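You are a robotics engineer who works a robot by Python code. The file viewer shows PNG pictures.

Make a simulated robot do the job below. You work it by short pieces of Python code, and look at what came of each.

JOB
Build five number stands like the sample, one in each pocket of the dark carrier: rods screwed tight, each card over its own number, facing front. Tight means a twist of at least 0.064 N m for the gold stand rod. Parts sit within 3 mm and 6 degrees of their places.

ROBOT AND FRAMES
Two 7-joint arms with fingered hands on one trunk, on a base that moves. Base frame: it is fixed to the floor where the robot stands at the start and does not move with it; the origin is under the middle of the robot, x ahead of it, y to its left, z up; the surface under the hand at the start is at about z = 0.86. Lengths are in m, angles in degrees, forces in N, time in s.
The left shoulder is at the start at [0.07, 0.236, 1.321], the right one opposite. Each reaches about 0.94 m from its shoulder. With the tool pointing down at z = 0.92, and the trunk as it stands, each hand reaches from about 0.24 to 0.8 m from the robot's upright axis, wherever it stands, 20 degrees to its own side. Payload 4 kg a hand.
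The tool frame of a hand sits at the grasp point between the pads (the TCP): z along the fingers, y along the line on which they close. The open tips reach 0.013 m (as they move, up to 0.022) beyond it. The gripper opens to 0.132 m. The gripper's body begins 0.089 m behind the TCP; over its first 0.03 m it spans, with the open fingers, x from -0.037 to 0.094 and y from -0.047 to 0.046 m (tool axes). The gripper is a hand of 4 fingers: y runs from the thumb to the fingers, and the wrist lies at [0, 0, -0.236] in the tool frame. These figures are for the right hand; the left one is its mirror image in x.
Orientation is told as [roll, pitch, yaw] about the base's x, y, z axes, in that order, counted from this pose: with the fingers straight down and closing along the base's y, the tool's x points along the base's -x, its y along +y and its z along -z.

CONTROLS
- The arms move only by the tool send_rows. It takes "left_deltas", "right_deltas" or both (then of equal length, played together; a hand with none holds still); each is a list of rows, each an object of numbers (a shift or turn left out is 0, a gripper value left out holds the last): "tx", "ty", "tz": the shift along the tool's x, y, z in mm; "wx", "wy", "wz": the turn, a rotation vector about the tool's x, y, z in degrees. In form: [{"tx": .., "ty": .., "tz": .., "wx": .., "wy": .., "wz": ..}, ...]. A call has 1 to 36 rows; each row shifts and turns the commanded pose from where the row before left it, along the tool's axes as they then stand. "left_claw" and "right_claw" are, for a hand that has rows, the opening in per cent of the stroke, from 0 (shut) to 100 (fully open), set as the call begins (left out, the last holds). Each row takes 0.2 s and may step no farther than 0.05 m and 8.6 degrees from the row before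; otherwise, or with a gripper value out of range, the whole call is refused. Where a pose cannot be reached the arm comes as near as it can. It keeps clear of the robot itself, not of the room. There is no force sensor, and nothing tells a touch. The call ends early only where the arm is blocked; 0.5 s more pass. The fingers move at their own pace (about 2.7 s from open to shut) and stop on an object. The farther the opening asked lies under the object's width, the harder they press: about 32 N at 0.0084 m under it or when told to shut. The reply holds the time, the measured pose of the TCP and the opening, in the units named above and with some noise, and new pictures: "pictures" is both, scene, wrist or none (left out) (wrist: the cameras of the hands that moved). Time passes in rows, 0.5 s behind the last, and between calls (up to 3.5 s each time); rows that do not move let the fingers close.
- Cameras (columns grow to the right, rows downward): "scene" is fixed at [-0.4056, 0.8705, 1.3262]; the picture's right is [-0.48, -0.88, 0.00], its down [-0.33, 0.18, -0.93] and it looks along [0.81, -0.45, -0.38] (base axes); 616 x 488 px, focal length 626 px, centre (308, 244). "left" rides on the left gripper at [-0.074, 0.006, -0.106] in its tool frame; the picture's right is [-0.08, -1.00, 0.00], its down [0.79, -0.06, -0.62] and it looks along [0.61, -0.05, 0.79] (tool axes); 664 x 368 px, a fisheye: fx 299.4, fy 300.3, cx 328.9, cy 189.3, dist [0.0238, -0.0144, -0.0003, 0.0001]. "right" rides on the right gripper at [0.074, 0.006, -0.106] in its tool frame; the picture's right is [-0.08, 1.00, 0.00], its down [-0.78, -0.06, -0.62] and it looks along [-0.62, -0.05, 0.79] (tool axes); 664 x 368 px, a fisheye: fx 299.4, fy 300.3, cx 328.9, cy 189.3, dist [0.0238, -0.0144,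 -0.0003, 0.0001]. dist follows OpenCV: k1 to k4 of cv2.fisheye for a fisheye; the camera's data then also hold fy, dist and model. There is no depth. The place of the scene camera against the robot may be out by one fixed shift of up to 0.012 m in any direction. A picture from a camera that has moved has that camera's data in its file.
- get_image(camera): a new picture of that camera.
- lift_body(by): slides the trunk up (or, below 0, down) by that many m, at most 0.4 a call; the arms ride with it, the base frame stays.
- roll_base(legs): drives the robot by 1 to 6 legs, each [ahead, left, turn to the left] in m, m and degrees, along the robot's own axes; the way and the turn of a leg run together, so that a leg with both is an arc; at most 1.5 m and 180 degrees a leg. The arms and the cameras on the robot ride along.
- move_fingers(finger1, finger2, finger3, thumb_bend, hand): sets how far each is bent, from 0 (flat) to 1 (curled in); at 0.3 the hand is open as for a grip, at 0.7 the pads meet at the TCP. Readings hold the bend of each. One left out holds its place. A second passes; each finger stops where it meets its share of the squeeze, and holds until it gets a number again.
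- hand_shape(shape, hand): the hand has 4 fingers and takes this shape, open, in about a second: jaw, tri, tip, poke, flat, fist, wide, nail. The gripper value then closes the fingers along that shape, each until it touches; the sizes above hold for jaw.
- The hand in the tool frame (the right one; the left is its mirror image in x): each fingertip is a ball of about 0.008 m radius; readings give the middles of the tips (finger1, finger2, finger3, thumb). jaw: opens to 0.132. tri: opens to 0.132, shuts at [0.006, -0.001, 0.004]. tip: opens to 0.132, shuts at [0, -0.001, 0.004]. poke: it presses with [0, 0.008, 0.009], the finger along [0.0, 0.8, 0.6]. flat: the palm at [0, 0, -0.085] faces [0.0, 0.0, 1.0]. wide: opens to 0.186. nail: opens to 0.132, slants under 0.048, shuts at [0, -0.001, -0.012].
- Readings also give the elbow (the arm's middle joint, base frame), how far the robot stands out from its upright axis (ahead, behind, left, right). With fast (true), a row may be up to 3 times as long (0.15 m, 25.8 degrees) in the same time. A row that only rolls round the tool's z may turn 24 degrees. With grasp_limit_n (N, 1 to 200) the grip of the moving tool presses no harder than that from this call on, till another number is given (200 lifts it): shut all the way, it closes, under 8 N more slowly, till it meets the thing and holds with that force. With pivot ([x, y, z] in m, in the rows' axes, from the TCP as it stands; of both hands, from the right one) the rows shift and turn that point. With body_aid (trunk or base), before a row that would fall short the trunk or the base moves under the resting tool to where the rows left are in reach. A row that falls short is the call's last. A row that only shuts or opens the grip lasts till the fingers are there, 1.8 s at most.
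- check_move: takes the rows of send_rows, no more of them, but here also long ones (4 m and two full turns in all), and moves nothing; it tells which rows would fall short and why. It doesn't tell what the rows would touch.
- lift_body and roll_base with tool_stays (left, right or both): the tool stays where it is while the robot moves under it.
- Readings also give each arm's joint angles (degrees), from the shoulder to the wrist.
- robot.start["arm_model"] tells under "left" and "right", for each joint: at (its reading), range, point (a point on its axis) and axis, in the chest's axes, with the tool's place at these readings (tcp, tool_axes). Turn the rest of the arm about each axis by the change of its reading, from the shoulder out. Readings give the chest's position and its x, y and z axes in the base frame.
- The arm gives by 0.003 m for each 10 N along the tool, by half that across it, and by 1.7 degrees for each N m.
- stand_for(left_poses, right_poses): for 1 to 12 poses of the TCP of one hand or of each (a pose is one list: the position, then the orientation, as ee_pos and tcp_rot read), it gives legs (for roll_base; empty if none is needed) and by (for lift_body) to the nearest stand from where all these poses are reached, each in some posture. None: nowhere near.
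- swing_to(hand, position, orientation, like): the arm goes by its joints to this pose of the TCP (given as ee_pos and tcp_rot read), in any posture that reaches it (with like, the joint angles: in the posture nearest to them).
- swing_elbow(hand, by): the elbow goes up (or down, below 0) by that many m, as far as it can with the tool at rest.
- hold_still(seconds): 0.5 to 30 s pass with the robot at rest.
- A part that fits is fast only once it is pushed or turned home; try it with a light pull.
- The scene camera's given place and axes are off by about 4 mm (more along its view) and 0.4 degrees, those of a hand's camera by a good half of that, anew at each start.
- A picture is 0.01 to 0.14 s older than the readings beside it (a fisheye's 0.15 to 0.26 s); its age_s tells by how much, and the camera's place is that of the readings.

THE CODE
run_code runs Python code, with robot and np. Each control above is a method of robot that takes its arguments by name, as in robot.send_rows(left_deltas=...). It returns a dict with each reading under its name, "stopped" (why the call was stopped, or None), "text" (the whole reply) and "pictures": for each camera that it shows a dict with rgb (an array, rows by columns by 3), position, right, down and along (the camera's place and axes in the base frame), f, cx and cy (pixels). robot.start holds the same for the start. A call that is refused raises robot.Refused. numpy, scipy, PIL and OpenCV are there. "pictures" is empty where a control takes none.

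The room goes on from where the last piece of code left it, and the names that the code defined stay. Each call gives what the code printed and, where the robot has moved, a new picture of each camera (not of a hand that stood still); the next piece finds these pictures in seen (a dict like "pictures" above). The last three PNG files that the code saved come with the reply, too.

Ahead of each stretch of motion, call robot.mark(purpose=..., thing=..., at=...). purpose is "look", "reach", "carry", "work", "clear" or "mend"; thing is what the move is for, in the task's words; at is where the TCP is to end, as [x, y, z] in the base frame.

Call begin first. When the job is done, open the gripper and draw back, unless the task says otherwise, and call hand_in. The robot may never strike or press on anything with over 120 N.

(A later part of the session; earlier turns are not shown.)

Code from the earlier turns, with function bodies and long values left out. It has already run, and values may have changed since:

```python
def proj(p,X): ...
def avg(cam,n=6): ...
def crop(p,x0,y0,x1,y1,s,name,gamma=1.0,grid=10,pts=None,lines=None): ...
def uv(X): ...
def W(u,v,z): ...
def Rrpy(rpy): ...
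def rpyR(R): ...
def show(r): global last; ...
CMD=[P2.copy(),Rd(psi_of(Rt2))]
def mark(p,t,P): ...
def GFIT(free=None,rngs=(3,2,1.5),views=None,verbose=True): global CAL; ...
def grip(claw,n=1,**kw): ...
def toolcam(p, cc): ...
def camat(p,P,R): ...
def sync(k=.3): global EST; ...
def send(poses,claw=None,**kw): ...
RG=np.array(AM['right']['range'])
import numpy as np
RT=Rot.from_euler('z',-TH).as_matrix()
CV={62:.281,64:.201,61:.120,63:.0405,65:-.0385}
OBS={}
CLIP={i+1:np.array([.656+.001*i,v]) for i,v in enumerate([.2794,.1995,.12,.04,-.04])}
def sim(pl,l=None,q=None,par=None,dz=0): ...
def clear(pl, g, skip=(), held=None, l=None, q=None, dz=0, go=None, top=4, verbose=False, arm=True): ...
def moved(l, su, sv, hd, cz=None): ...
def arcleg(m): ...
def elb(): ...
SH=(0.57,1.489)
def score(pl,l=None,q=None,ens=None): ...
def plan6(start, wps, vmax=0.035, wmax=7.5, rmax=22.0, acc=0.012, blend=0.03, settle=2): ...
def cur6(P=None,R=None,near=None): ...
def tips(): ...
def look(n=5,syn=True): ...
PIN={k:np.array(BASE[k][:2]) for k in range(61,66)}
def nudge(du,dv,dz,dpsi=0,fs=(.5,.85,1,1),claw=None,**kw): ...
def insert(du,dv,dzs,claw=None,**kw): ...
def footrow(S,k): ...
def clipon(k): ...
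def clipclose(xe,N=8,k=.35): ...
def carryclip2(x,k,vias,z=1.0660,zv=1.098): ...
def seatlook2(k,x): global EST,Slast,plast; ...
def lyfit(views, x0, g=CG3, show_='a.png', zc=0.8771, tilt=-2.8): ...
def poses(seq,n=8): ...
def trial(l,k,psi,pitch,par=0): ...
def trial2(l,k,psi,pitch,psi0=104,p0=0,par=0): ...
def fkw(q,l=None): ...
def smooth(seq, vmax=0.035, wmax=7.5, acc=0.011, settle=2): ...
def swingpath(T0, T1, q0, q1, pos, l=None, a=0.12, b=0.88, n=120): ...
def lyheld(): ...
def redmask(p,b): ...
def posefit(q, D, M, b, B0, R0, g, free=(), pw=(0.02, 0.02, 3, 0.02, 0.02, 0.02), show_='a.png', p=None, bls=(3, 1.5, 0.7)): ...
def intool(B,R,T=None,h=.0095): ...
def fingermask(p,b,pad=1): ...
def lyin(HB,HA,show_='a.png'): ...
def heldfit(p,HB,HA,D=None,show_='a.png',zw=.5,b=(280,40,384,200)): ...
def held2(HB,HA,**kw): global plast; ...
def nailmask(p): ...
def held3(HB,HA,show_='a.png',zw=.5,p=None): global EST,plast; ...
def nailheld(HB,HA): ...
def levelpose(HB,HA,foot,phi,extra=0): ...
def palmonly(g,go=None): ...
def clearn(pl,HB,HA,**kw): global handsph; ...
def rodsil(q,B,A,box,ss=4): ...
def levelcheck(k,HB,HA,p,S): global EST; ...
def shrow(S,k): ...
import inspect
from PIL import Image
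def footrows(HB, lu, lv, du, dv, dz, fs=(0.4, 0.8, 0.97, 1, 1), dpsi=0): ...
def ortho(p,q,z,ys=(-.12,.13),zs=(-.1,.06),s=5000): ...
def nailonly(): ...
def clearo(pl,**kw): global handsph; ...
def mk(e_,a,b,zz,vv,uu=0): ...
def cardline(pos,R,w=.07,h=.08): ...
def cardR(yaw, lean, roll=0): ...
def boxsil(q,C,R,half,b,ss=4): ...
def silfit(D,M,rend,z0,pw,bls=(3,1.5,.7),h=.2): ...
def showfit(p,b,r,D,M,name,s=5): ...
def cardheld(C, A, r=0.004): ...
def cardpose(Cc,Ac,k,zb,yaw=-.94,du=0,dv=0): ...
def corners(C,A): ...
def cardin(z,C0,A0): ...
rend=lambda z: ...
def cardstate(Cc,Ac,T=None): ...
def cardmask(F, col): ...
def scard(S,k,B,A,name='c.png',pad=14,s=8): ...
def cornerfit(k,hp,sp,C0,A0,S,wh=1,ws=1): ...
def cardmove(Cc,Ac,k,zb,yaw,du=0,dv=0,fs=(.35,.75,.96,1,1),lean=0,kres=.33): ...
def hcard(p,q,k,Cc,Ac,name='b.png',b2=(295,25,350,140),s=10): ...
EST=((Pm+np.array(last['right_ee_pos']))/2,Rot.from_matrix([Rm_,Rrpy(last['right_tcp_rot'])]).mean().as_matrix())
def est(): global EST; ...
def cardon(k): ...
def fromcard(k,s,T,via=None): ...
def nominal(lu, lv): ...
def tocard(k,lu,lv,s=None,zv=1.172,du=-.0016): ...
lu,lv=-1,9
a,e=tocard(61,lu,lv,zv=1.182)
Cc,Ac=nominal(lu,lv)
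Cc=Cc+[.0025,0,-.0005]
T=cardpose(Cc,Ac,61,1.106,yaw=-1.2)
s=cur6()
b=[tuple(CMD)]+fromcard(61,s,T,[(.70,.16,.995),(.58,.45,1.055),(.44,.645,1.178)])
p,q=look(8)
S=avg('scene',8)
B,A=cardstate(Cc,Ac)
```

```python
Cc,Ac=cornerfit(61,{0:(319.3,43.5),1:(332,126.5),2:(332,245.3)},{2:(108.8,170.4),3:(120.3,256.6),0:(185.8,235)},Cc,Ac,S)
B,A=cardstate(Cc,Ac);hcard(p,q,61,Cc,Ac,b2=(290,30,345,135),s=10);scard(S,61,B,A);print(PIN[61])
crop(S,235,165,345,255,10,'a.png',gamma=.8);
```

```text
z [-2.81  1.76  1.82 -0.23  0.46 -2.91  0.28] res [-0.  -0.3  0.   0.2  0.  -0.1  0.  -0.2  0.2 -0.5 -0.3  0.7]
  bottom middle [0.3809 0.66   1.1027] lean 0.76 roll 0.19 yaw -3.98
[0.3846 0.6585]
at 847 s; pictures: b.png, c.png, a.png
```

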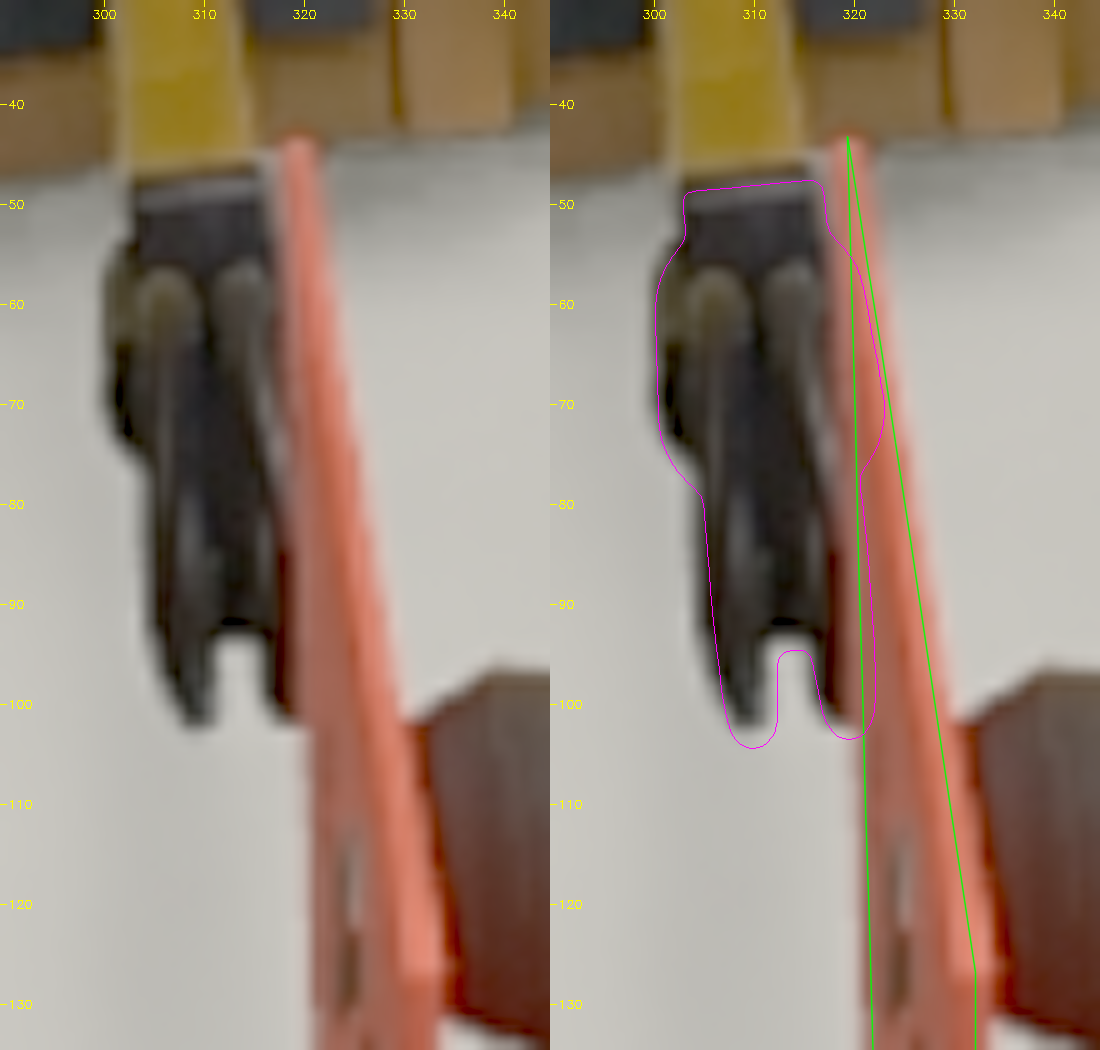

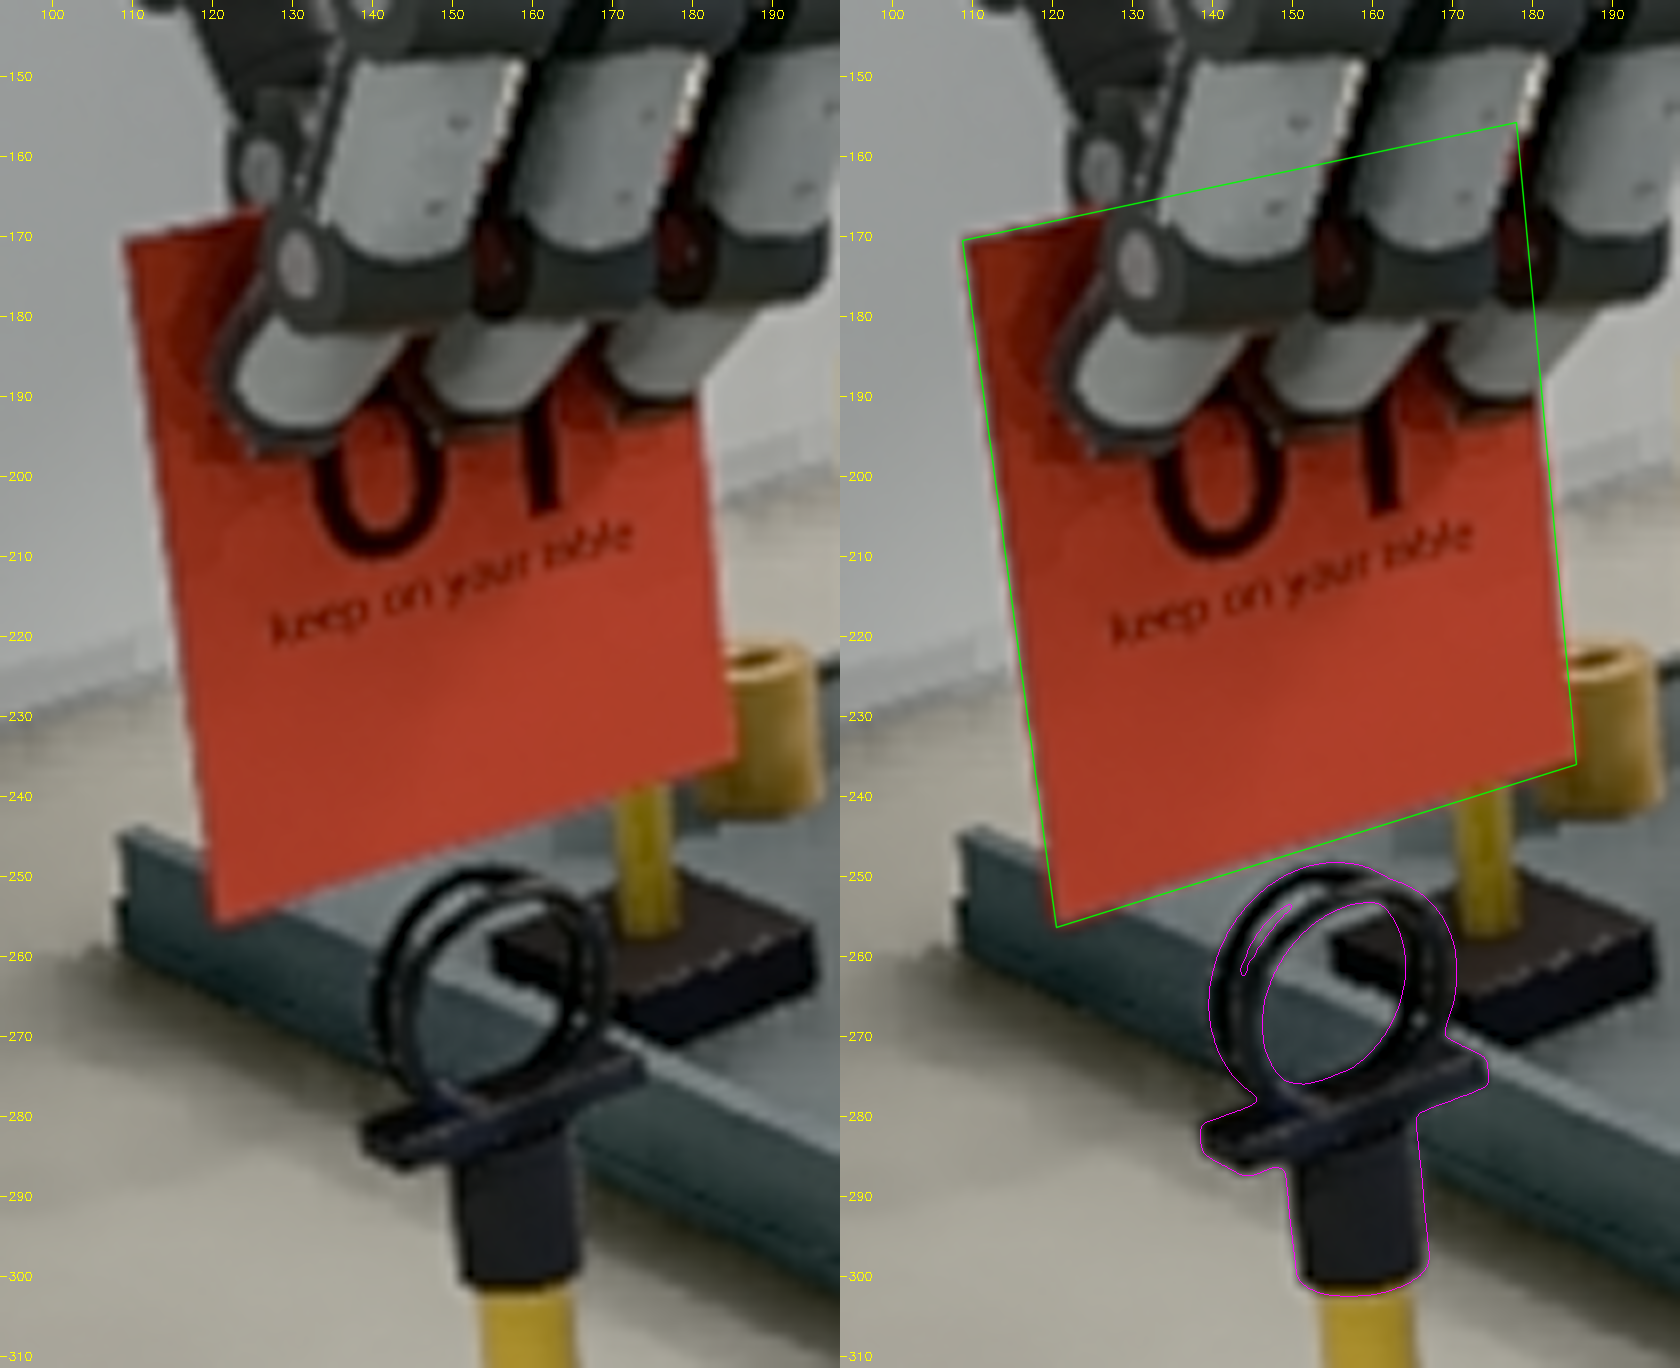

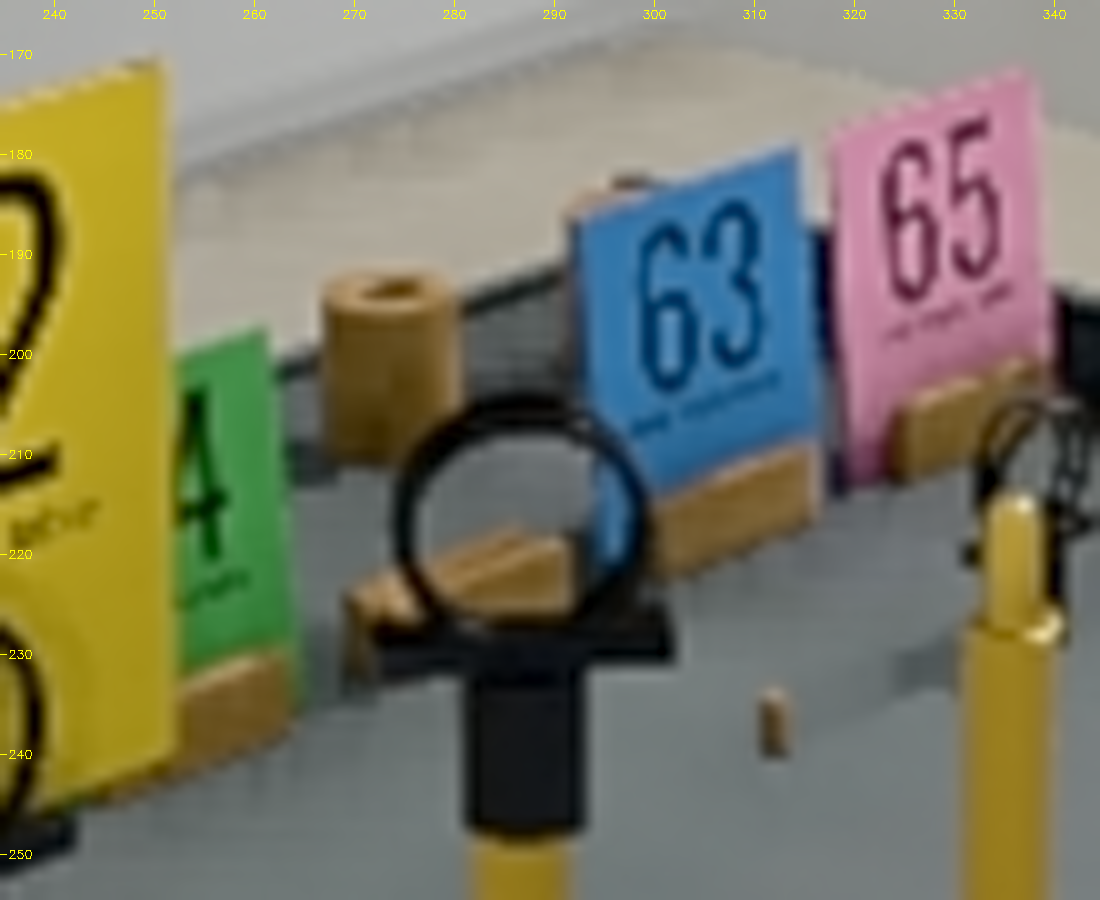

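```python
pl=cardmove(Cc,Ac,61,1.1005,-1.2,.0004,-.0002);print(np.round(cur6(*pl[-1]),4),score(pl+[(pl[-1][0]-[0,0,z],pl[-1][1]) for z in(.01,.02,.032)]))
r=send(pl)
p,q=look(8);S=avg('scene',8)
B,A=cardstate(Cc,Ac);hcard(p,q,61,Cc,Ac,b2=(290,30,345,135),s=10);scard(S,61,B,A,s=7);
```

```text
[ 0.3852  0.6582  1.1669 92.2827 -3.9644  9.0788] (array([0.0562, 0.0553, 0.0545]), array([13.7423, 13.751 , 13.5959]), array([0., 0., 0.]), array([1.4986, 1.4958, 1.4927]))
t 848.2 stop None uvz [0.3856 0.6569 1.1653] rpy [ 3.5 -9.  92. ] gap 0.0001 q [110.5, 33.0, -107.9, 101.3, -70.3, 15.1, 24.4] chest 1.4117
  meas [0.384  0.659  1.1654] psi 92.51 meas-cmd mm [-1.2  0.8 -1.5] deg(tool) [0.03 0.16 0.06]
  rows 5 dt 1.1
  bottom middle [0.3859 0.6591 1.1009] lean -0.28 roll 0.2 yaw -1.32
at 848 s; pictures: scene, right, b.png, c.png
```

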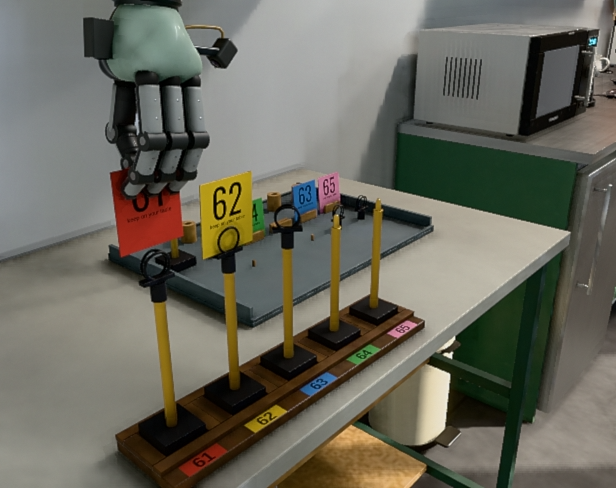

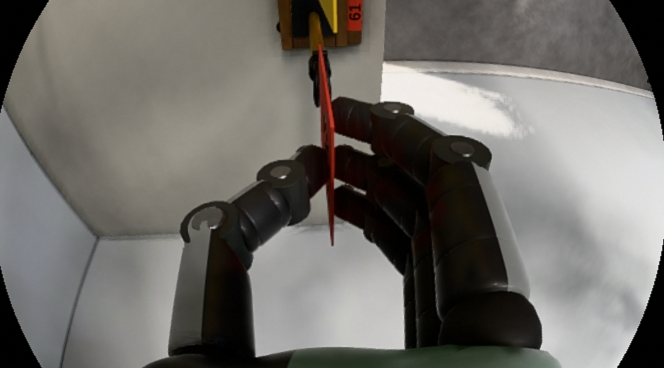

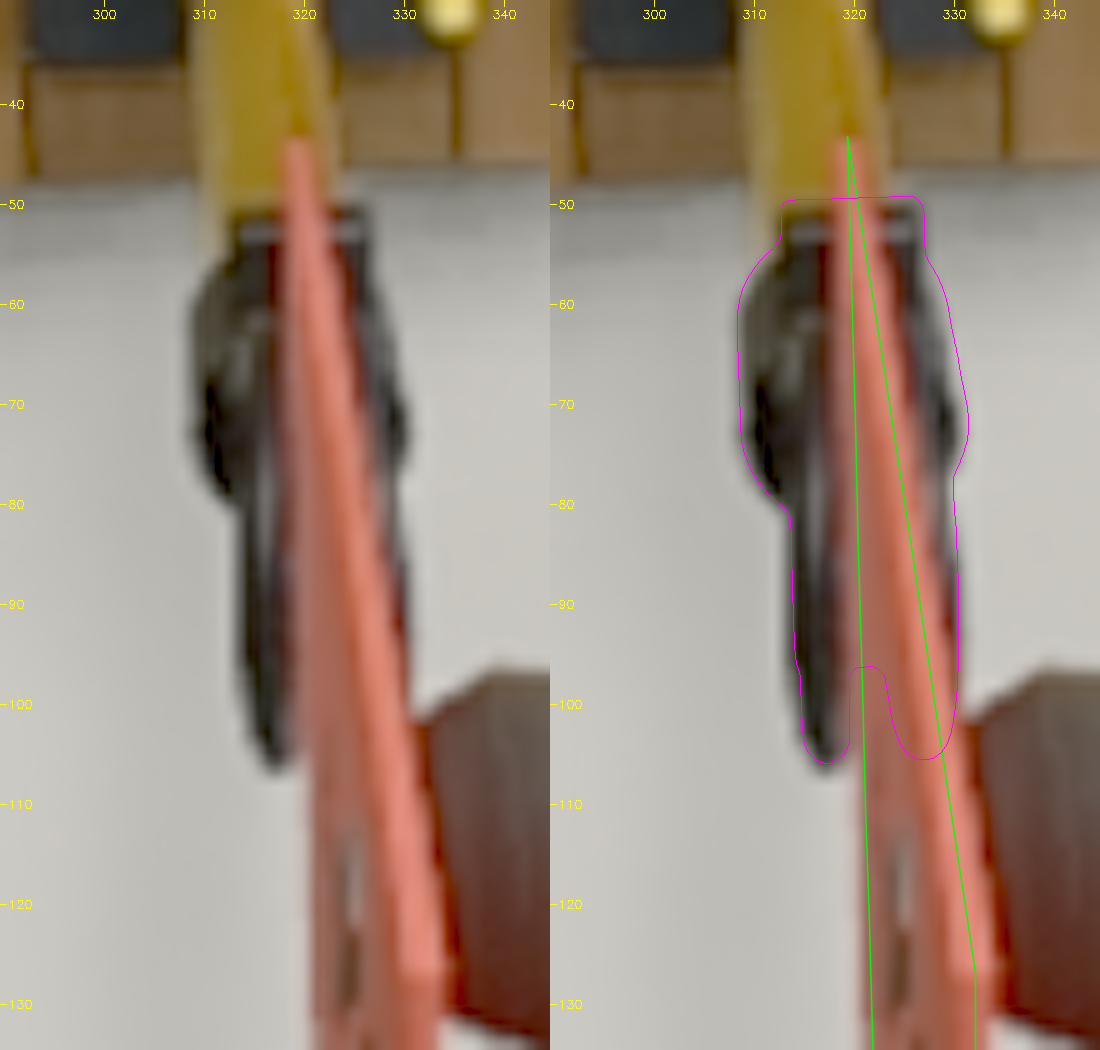

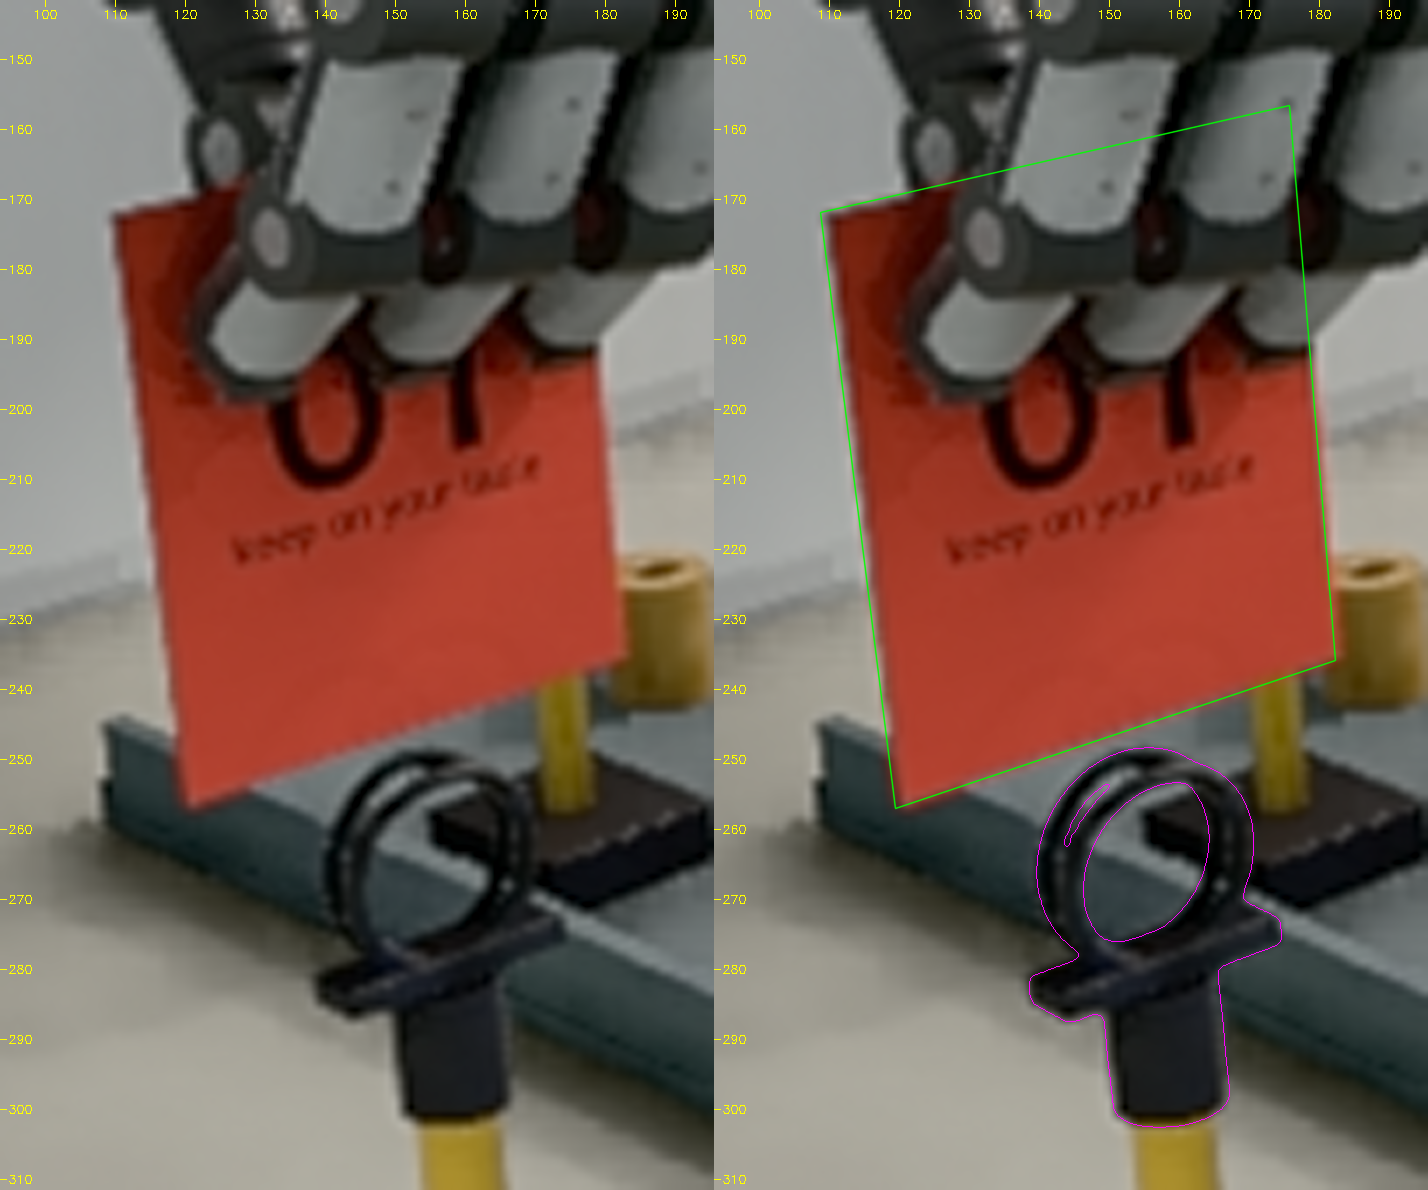

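```python
mark('work','card 61',CMD[0]-[0,0,.032])
r=insert(-.0008,-.0002,[.002,.006,.011,.017,.023,.028,.0315,.0335,.0335]);tips()
p=avg('right',8);S=avg('scene',8);est();q=camat(p,*EST)
B,A=cardstate(Cc,Ac);hcard(p,q,61,Cc,Ac,b2=(290,30,345,150),s=9);scard(S,61,B,A,s=7);print(footrow(S,61))
```

```text
t 850.1 stop None uvz [0.3841 0.6571 1.1337] rpy [ 3.5 -9.  92. ] gap 0.0001 q [107.2, 33.0, -108.9, 101.2, -68.1, 11.9, 24.0] chest 1.4118
  meas [0.3842 0.6591 1.133 ] psi 92.42 meas-cmd mm [-0.   1.2  0. ] deg(tool) [0.02 0.18 0.14]
  rows 9 dt 1.9
  tips [[22.8, 9.1, 5.3], [-0.1, 5.5, 5.2], [-23.5, 3.7, 4.8], [0.2, -8.1, 3.7]] [0.7, 0.71, 0.71, 0.7] jaw 0.0001
  bottom middle [0.3853 0.6592 1.0689] lean -0.28 roll 0.24 yaw -1.36
3.15
at 850 s; pictures: scene, right, b.png, c.png
```

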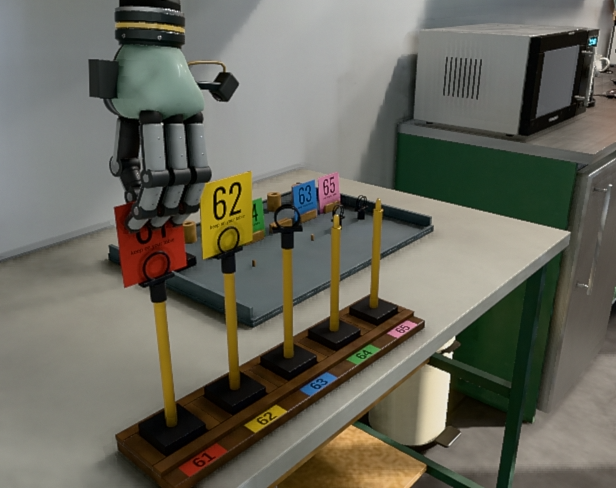

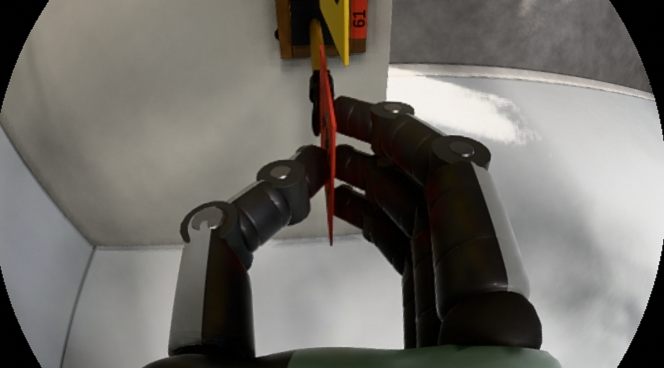

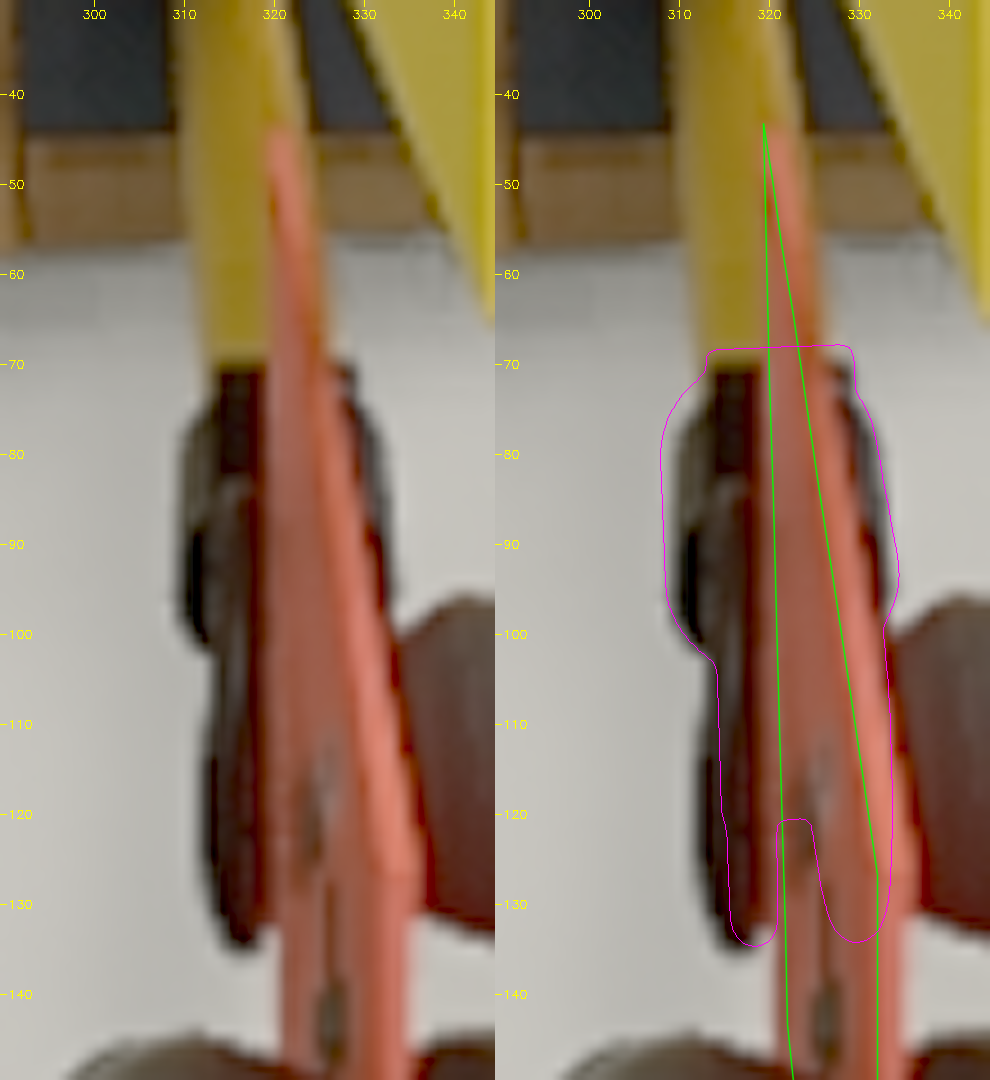

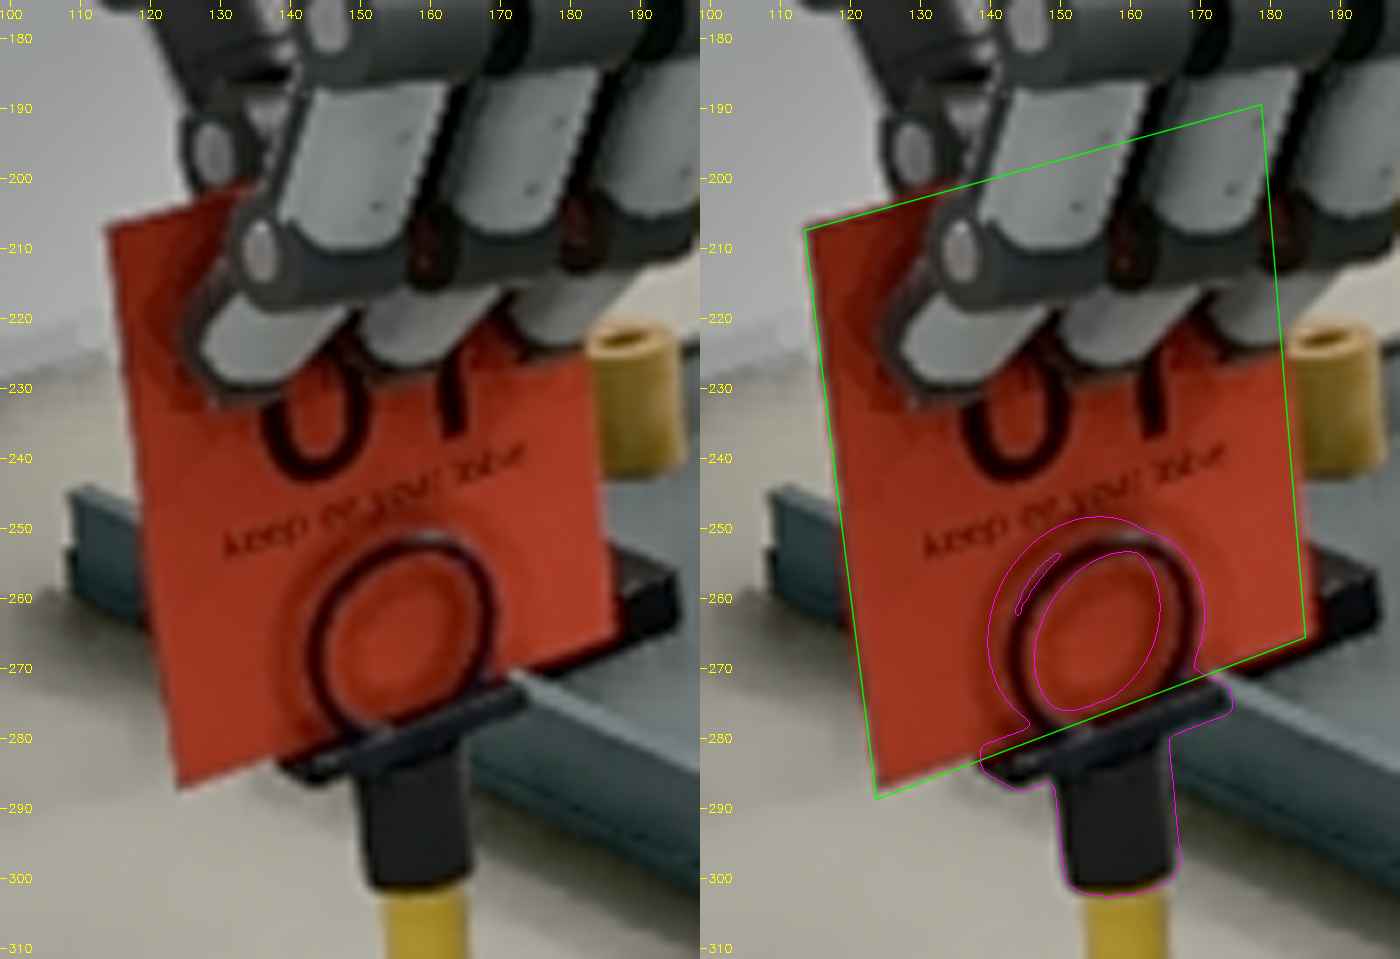

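```python
tc=toolcam(p,CAL['right']);a=crop(p,312,36,332,56,22,None,gamma=.6);b_=crop(p,324,117,344,137,22,None,gamma=.6);c=crop(p,321,235,341,255,22,None,gamma=.6);Image.fromarray(np.hstack([a,b_,c])).save('a.png')
C2,A2=cornerfit(61,{0:(320.9,43.9),1:(334.6,127),2:(331.0,245.2)},{2:(113.7,206.9),3:(123.9,287.7),0:(186.9,265.3)},Cc,Ac,S)
cardstate(C2,A2);
```

```text
z [ 0.16  0.2  -0.42 -0.08  0.05 -1.08  0.07] res [ 0.1 -1.   0.  -0.1  0.1  0.5 -0.4 -0.2 -0.2  0.4 -1.1 -0. ]
  bottom middle [0.385  0.6589 1.0693] lean -0.23 roll 0.32 yaw -2.44
at 850 s; pictures: a.png
```

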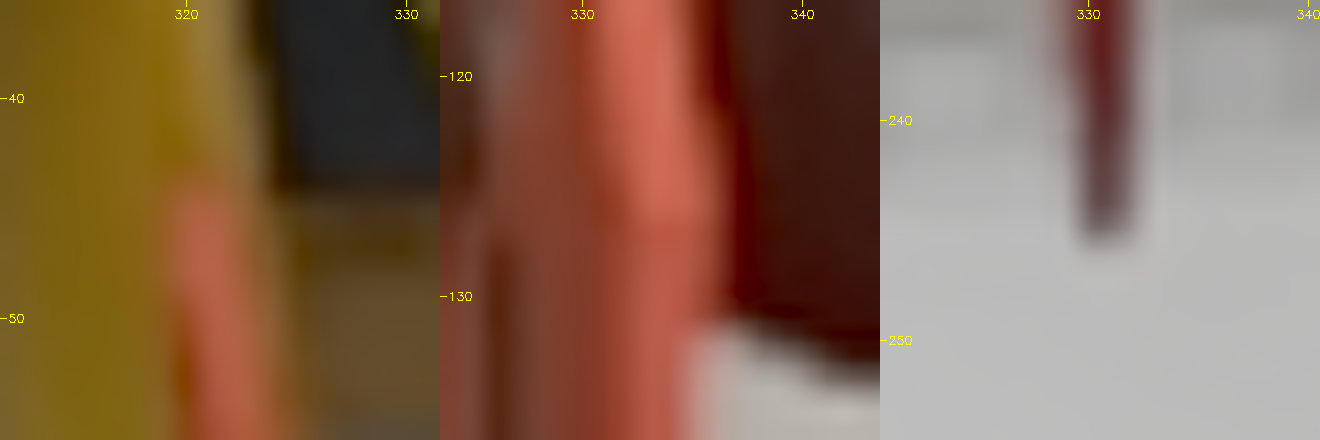

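```python
r=nudge(0,-.0003,.0012,dpsi=1.6,fs=(.6,1,1))
mark('clear','card 61',CMD[0]+[0,0,.05])
r=grip(22,3);tips();cardon(61)
p=avg('right',8);S=avg('scene',8);est();q=camat(p,*EST)
B=np.array([*PIN[61],1.0687])+[.0004,0,0];A=RT@cardR(-.94,0);Cs,As=EST[1].T@(W(*(B+.04*A[:,2]))-EST[0]),EST[1].T@RT.T@A
hcard(p,q,61,Cs,As,b2=(285,30,365,260),s=5);scard(S,61,B,A,s=7)
s=cur6();e=(.625,.27,.995,90.3,0,0);mid=lambda f:s[3:]+f*(np.array(e[3:])-s[3:])
a=plan6(s,[(s[0],s[1]-.002,1.186,*s[3:]),(s[0]+.075,s[1]-.025,1.17,*mid(.15)),(.55,.46,1.04,*mid(.6)),e],vmax=.04,acc=.009,blend=.03,settle=1)
Q=clear([tuple(CMD)]+a,.028,top=5);print(score(a),len(a));clear(a[3:],.028,arm=False)
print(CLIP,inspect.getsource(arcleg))
```

```text
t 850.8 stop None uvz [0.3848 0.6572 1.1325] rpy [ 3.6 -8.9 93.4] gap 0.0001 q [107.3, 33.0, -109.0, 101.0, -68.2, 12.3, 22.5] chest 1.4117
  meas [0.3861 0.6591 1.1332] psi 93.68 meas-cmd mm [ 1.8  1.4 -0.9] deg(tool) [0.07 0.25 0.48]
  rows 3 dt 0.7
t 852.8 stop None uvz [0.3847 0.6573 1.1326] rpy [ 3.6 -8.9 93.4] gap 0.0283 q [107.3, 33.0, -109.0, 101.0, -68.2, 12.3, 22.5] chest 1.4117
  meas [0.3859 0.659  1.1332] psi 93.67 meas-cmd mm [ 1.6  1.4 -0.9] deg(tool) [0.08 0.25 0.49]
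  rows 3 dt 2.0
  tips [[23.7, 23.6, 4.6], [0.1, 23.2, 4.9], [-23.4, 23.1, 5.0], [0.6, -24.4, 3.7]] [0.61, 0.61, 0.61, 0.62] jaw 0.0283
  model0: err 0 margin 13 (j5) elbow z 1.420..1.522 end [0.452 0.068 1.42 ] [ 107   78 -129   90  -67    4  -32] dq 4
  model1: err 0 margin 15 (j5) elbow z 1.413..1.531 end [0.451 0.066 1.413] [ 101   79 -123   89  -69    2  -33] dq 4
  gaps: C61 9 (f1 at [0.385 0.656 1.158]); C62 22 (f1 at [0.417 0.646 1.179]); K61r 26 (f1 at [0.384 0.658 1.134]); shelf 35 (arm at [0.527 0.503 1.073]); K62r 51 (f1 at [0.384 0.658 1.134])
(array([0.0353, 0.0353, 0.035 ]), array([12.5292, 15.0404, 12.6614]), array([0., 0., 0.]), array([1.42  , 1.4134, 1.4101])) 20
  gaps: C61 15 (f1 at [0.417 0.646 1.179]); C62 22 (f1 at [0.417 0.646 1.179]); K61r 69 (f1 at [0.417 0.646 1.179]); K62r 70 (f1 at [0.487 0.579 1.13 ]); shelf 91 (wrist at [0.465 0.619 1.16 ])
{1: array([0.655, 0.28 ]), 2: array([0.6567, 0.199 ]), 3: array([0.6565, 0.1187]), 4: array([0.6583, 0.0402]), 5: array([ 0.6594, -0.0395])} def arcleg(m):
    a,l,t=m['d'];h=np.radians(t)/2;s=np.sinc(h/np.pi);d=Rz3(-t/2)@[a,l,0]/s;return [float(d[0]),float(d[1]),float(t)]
at 853 s; pictures: scene, right, b.png, c.png
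```

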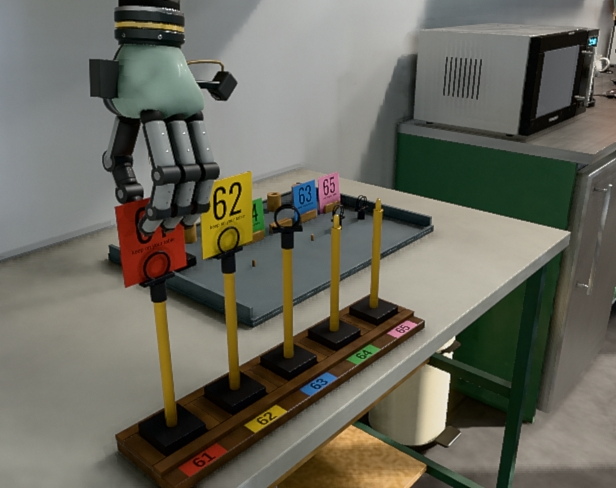

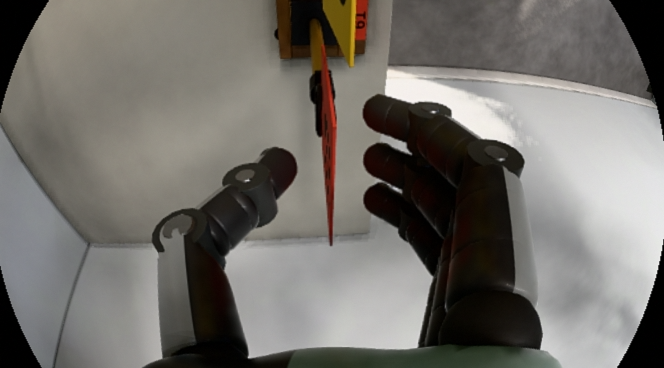

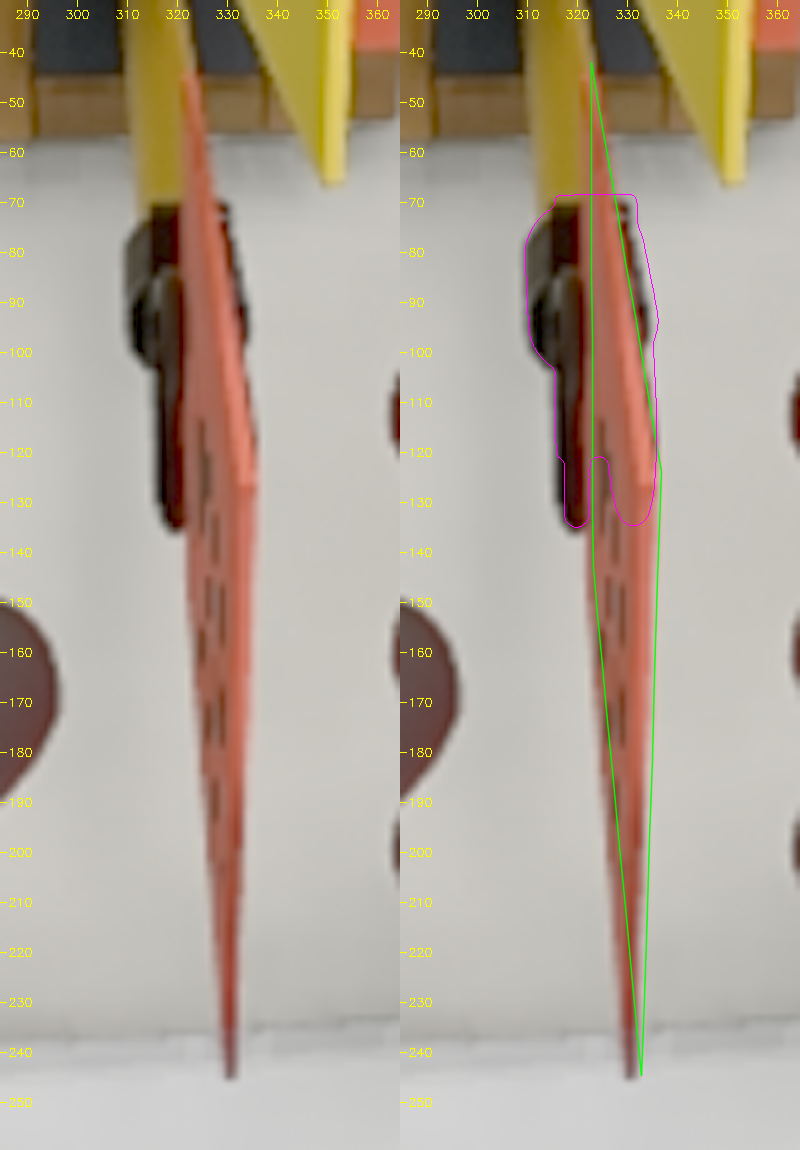

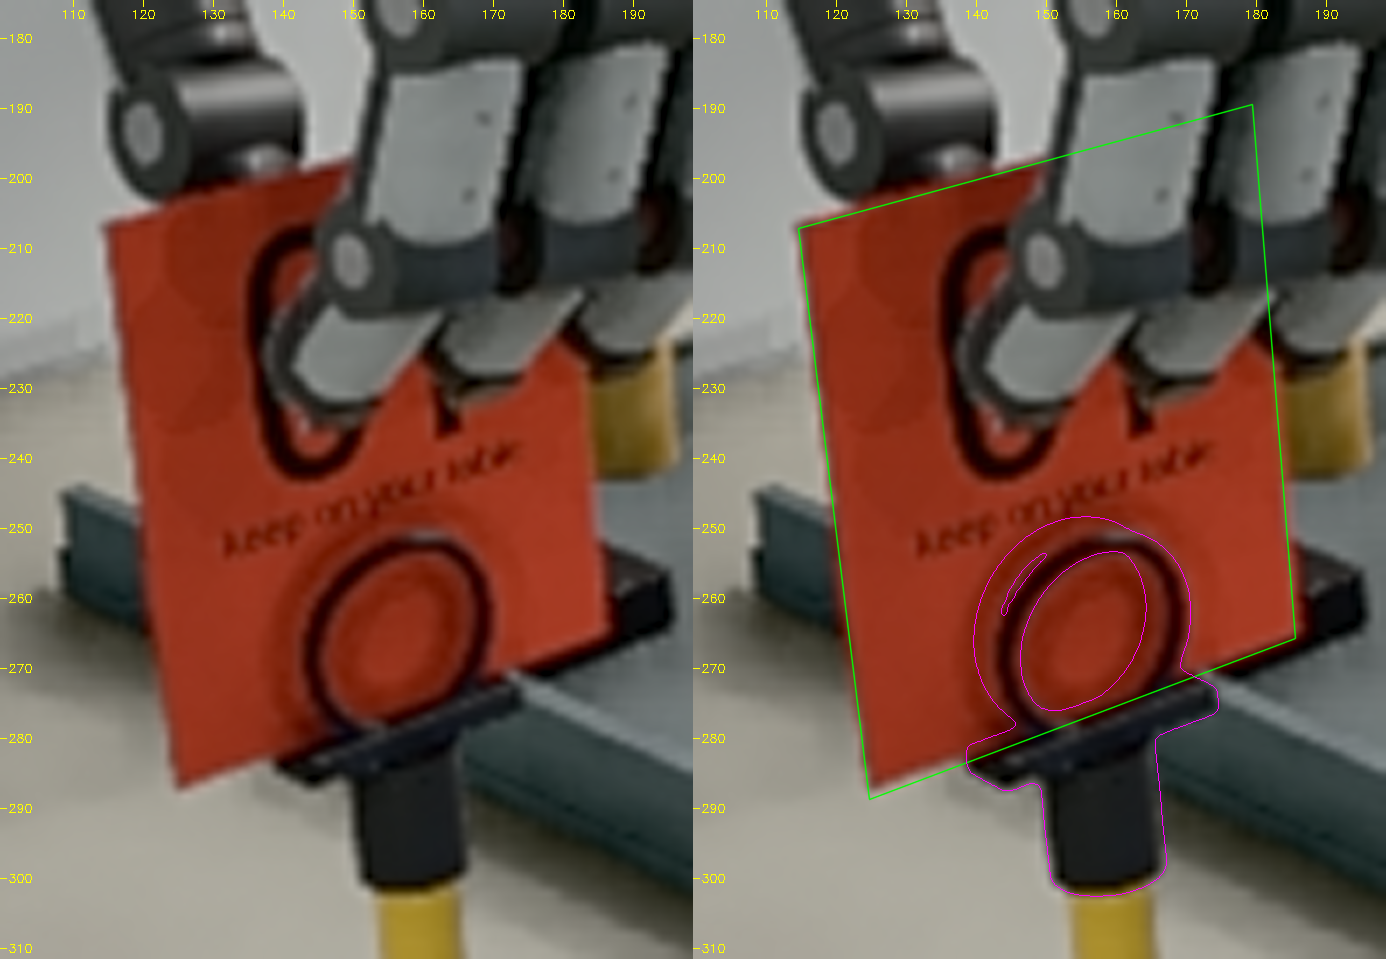

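```python
Qa=sim(a)[0];l1=dict(last);l1['right_joint angles']=Qa[-1].tolist();l1['right_ee_pos']=a[-1][0].tolist();l1['right_tcp_rot']=rpyR(a[-1][1])
def clipseq(i,k,s):
    c=CLIP[i];g=np.r_[c,.887,90.3,0,0];b=np.array(PIN[k]);d=g[:2]-s[:2]
    w1=[(*c,.975,90.3,0,0),tuple(g)] if s[0]>.5 else [(s[0],s[1],1.13,*s[3:]),(s[0]+.11,s[1]-.03,1.11,90.3,0,0),(s[0]+.2,s[1]+.55*d[1],1.0,90.3,0,0),(*c,.965,90.3,0,0),tuple(g)]
    w2=[(*c,.93,90.3,0,0),(c[0]-.04,c[1]+.08,.965,90.3,0,0),(.56,b[1]-.06,1.02,90,0,0),(.49,b[1],1.115,89,0,0),(*b,1.12,89,0,0),(*b,1.066,89,0,0)]
    return plan6(s,w1,vmax=.04,acc=.01)+plan6(g,w2,vmax=.038,acc=.01),np.r_[b,1.066,89,0,0]
def cardseq(k,s,yaw=-.94):
    a_,e_=tocard(k,-1,9,s,zv=max(1.13,s[2]+.05));Cc,Ac=nominal(-1,9);T=cardpose(Cc,Ac,k,1.106,yaw=yaw);b=PIN[k]
    return a_+fromcard(k,e_,T,[(.70,CV[k]+.02,.995),(.57,.35*CV[k]+.65*b[1],1.055),(.44,b[1]-.012,1.178)])+[(T[0]-[0,0,z],T[1]) for z in(.02,.04)],cur6(T[0]-[0,0,.037],T[1])
for sv in (-.03,0,.03):
  for su in (.14,):
    l=moved(l1,su,sv,46.7);s_=cur6(np.array(l['right_ee_pos']),Rrpy(l['right_tcp_rot']));pl=[];cuts=[0]
    for j in [(4,64),(5,65),64,65,63]:
        x,s_=clipseq(*j,s_) if isinstance(j,tuple) else cardseq(j,s_,-39.6 if j==63 else -.94);pl+=x;cuts.append(len(pl))
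    Q,err,PT=sim(pl,l);mg=np.minimum(Q-RG[:,0],RG[:,1]-Q);E=PT[:,3];gap=np.hypot(np.maximum(SH[0]-E[:,0],0),np.maximum(SH[1]-E[:,2],0))-.053
    print(su,sv,[(np.round(mg[i:j,2:5].min(0)).astype(int).tolist(),int(Q[i:j,1].max()),int(Q[i:j,1].min()),int(1000*gap[i:j].min()),round(1000*err[i:j].max())) for i,j in zip(cuts[:-1],cuts[1:])])
```

```text
0.14 -0.03 [([18, 46, 7], 77, 24, 55, 0), ([12, 28, 7], 77, 24, 33, 0), ([17, 27, 10], 50, 35, 34, 0), ([18, 22, 8], 76, 35, 34, 0), ([19, 21, 8], 69, 19, 37, 0)]
0.14 0 [([18, 40, 7], 77, 29, 46, 0), ([12, 23, 6], 81, 29, 34, 0), ([18, 22, 10], 55, 39, 34, 0), ([18, 17, 7], 80, 39, 36, 0), ([18, 17, 8], 72, 24, 38, 0)]
0.14 0.03 [([18, 34, 7], 78, 33, 40, 0), ([12, 18, 6], 84, 33, 34, 0), ([17, 17, 10], 60, 44, 34, 0), ([17, 13, 6], 83, 44, 39, 0), ([17, 13, 8], 76, 28, 35, 0)]
at 853 s; pictures: none, as the robot has not moved
```

```python
s=cur6();e=(.625,.295,.995,90.3,0,0)
a=plan6(s,[(s[0],s[1]-.002,1.186,*s[3:]),(s[0]+.075,s[1]-.025,1.17,*mid(.15)),(.55,.47,1.04,*mid(.6)),e],vmax=.04,acc=.009,blend=.03,settle=1)
print(score(a),'left',uv(np.array(last['left_ee_pos'])),uv(np.array(last['left_elbow'])),last['stands out'])
mark('reach','clip',W(*CLIP[4],.887))
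r=send(a);sync(1);print(elb())
```

```text
(array([0.0349, 0.0349, 0.035 ]), array([12.5536, 14.9947, 12.621 ]), array([0., 0., 0.]), array([1.4239, 1.4168, 1.4119])) left [-0.2062  0.7349  1.3542] [-0.5138  0.5585  1.5713] [0.606, 0.288, 0.63, 0.475]
t 857.8 stop None uvz [0.625  0.295  0.9947] rpy [-0.1  0.  90.4] gap 0.0283 q [101.4, 74.9, -123.6, 89.1, -67.3, 3.2, -29.4] chest 1.4105
  meas [0.6236 0.2974 0.994 ] psi 90.5 meas-cmd mm [-1.4  2.4 -1. ] deg(tool) [ 0.12 -0.01 -0.2 ]
  rows 20 dt 5.0
[0.462  0.089  1.4143]
at 858 s; pictures: scene, right
```

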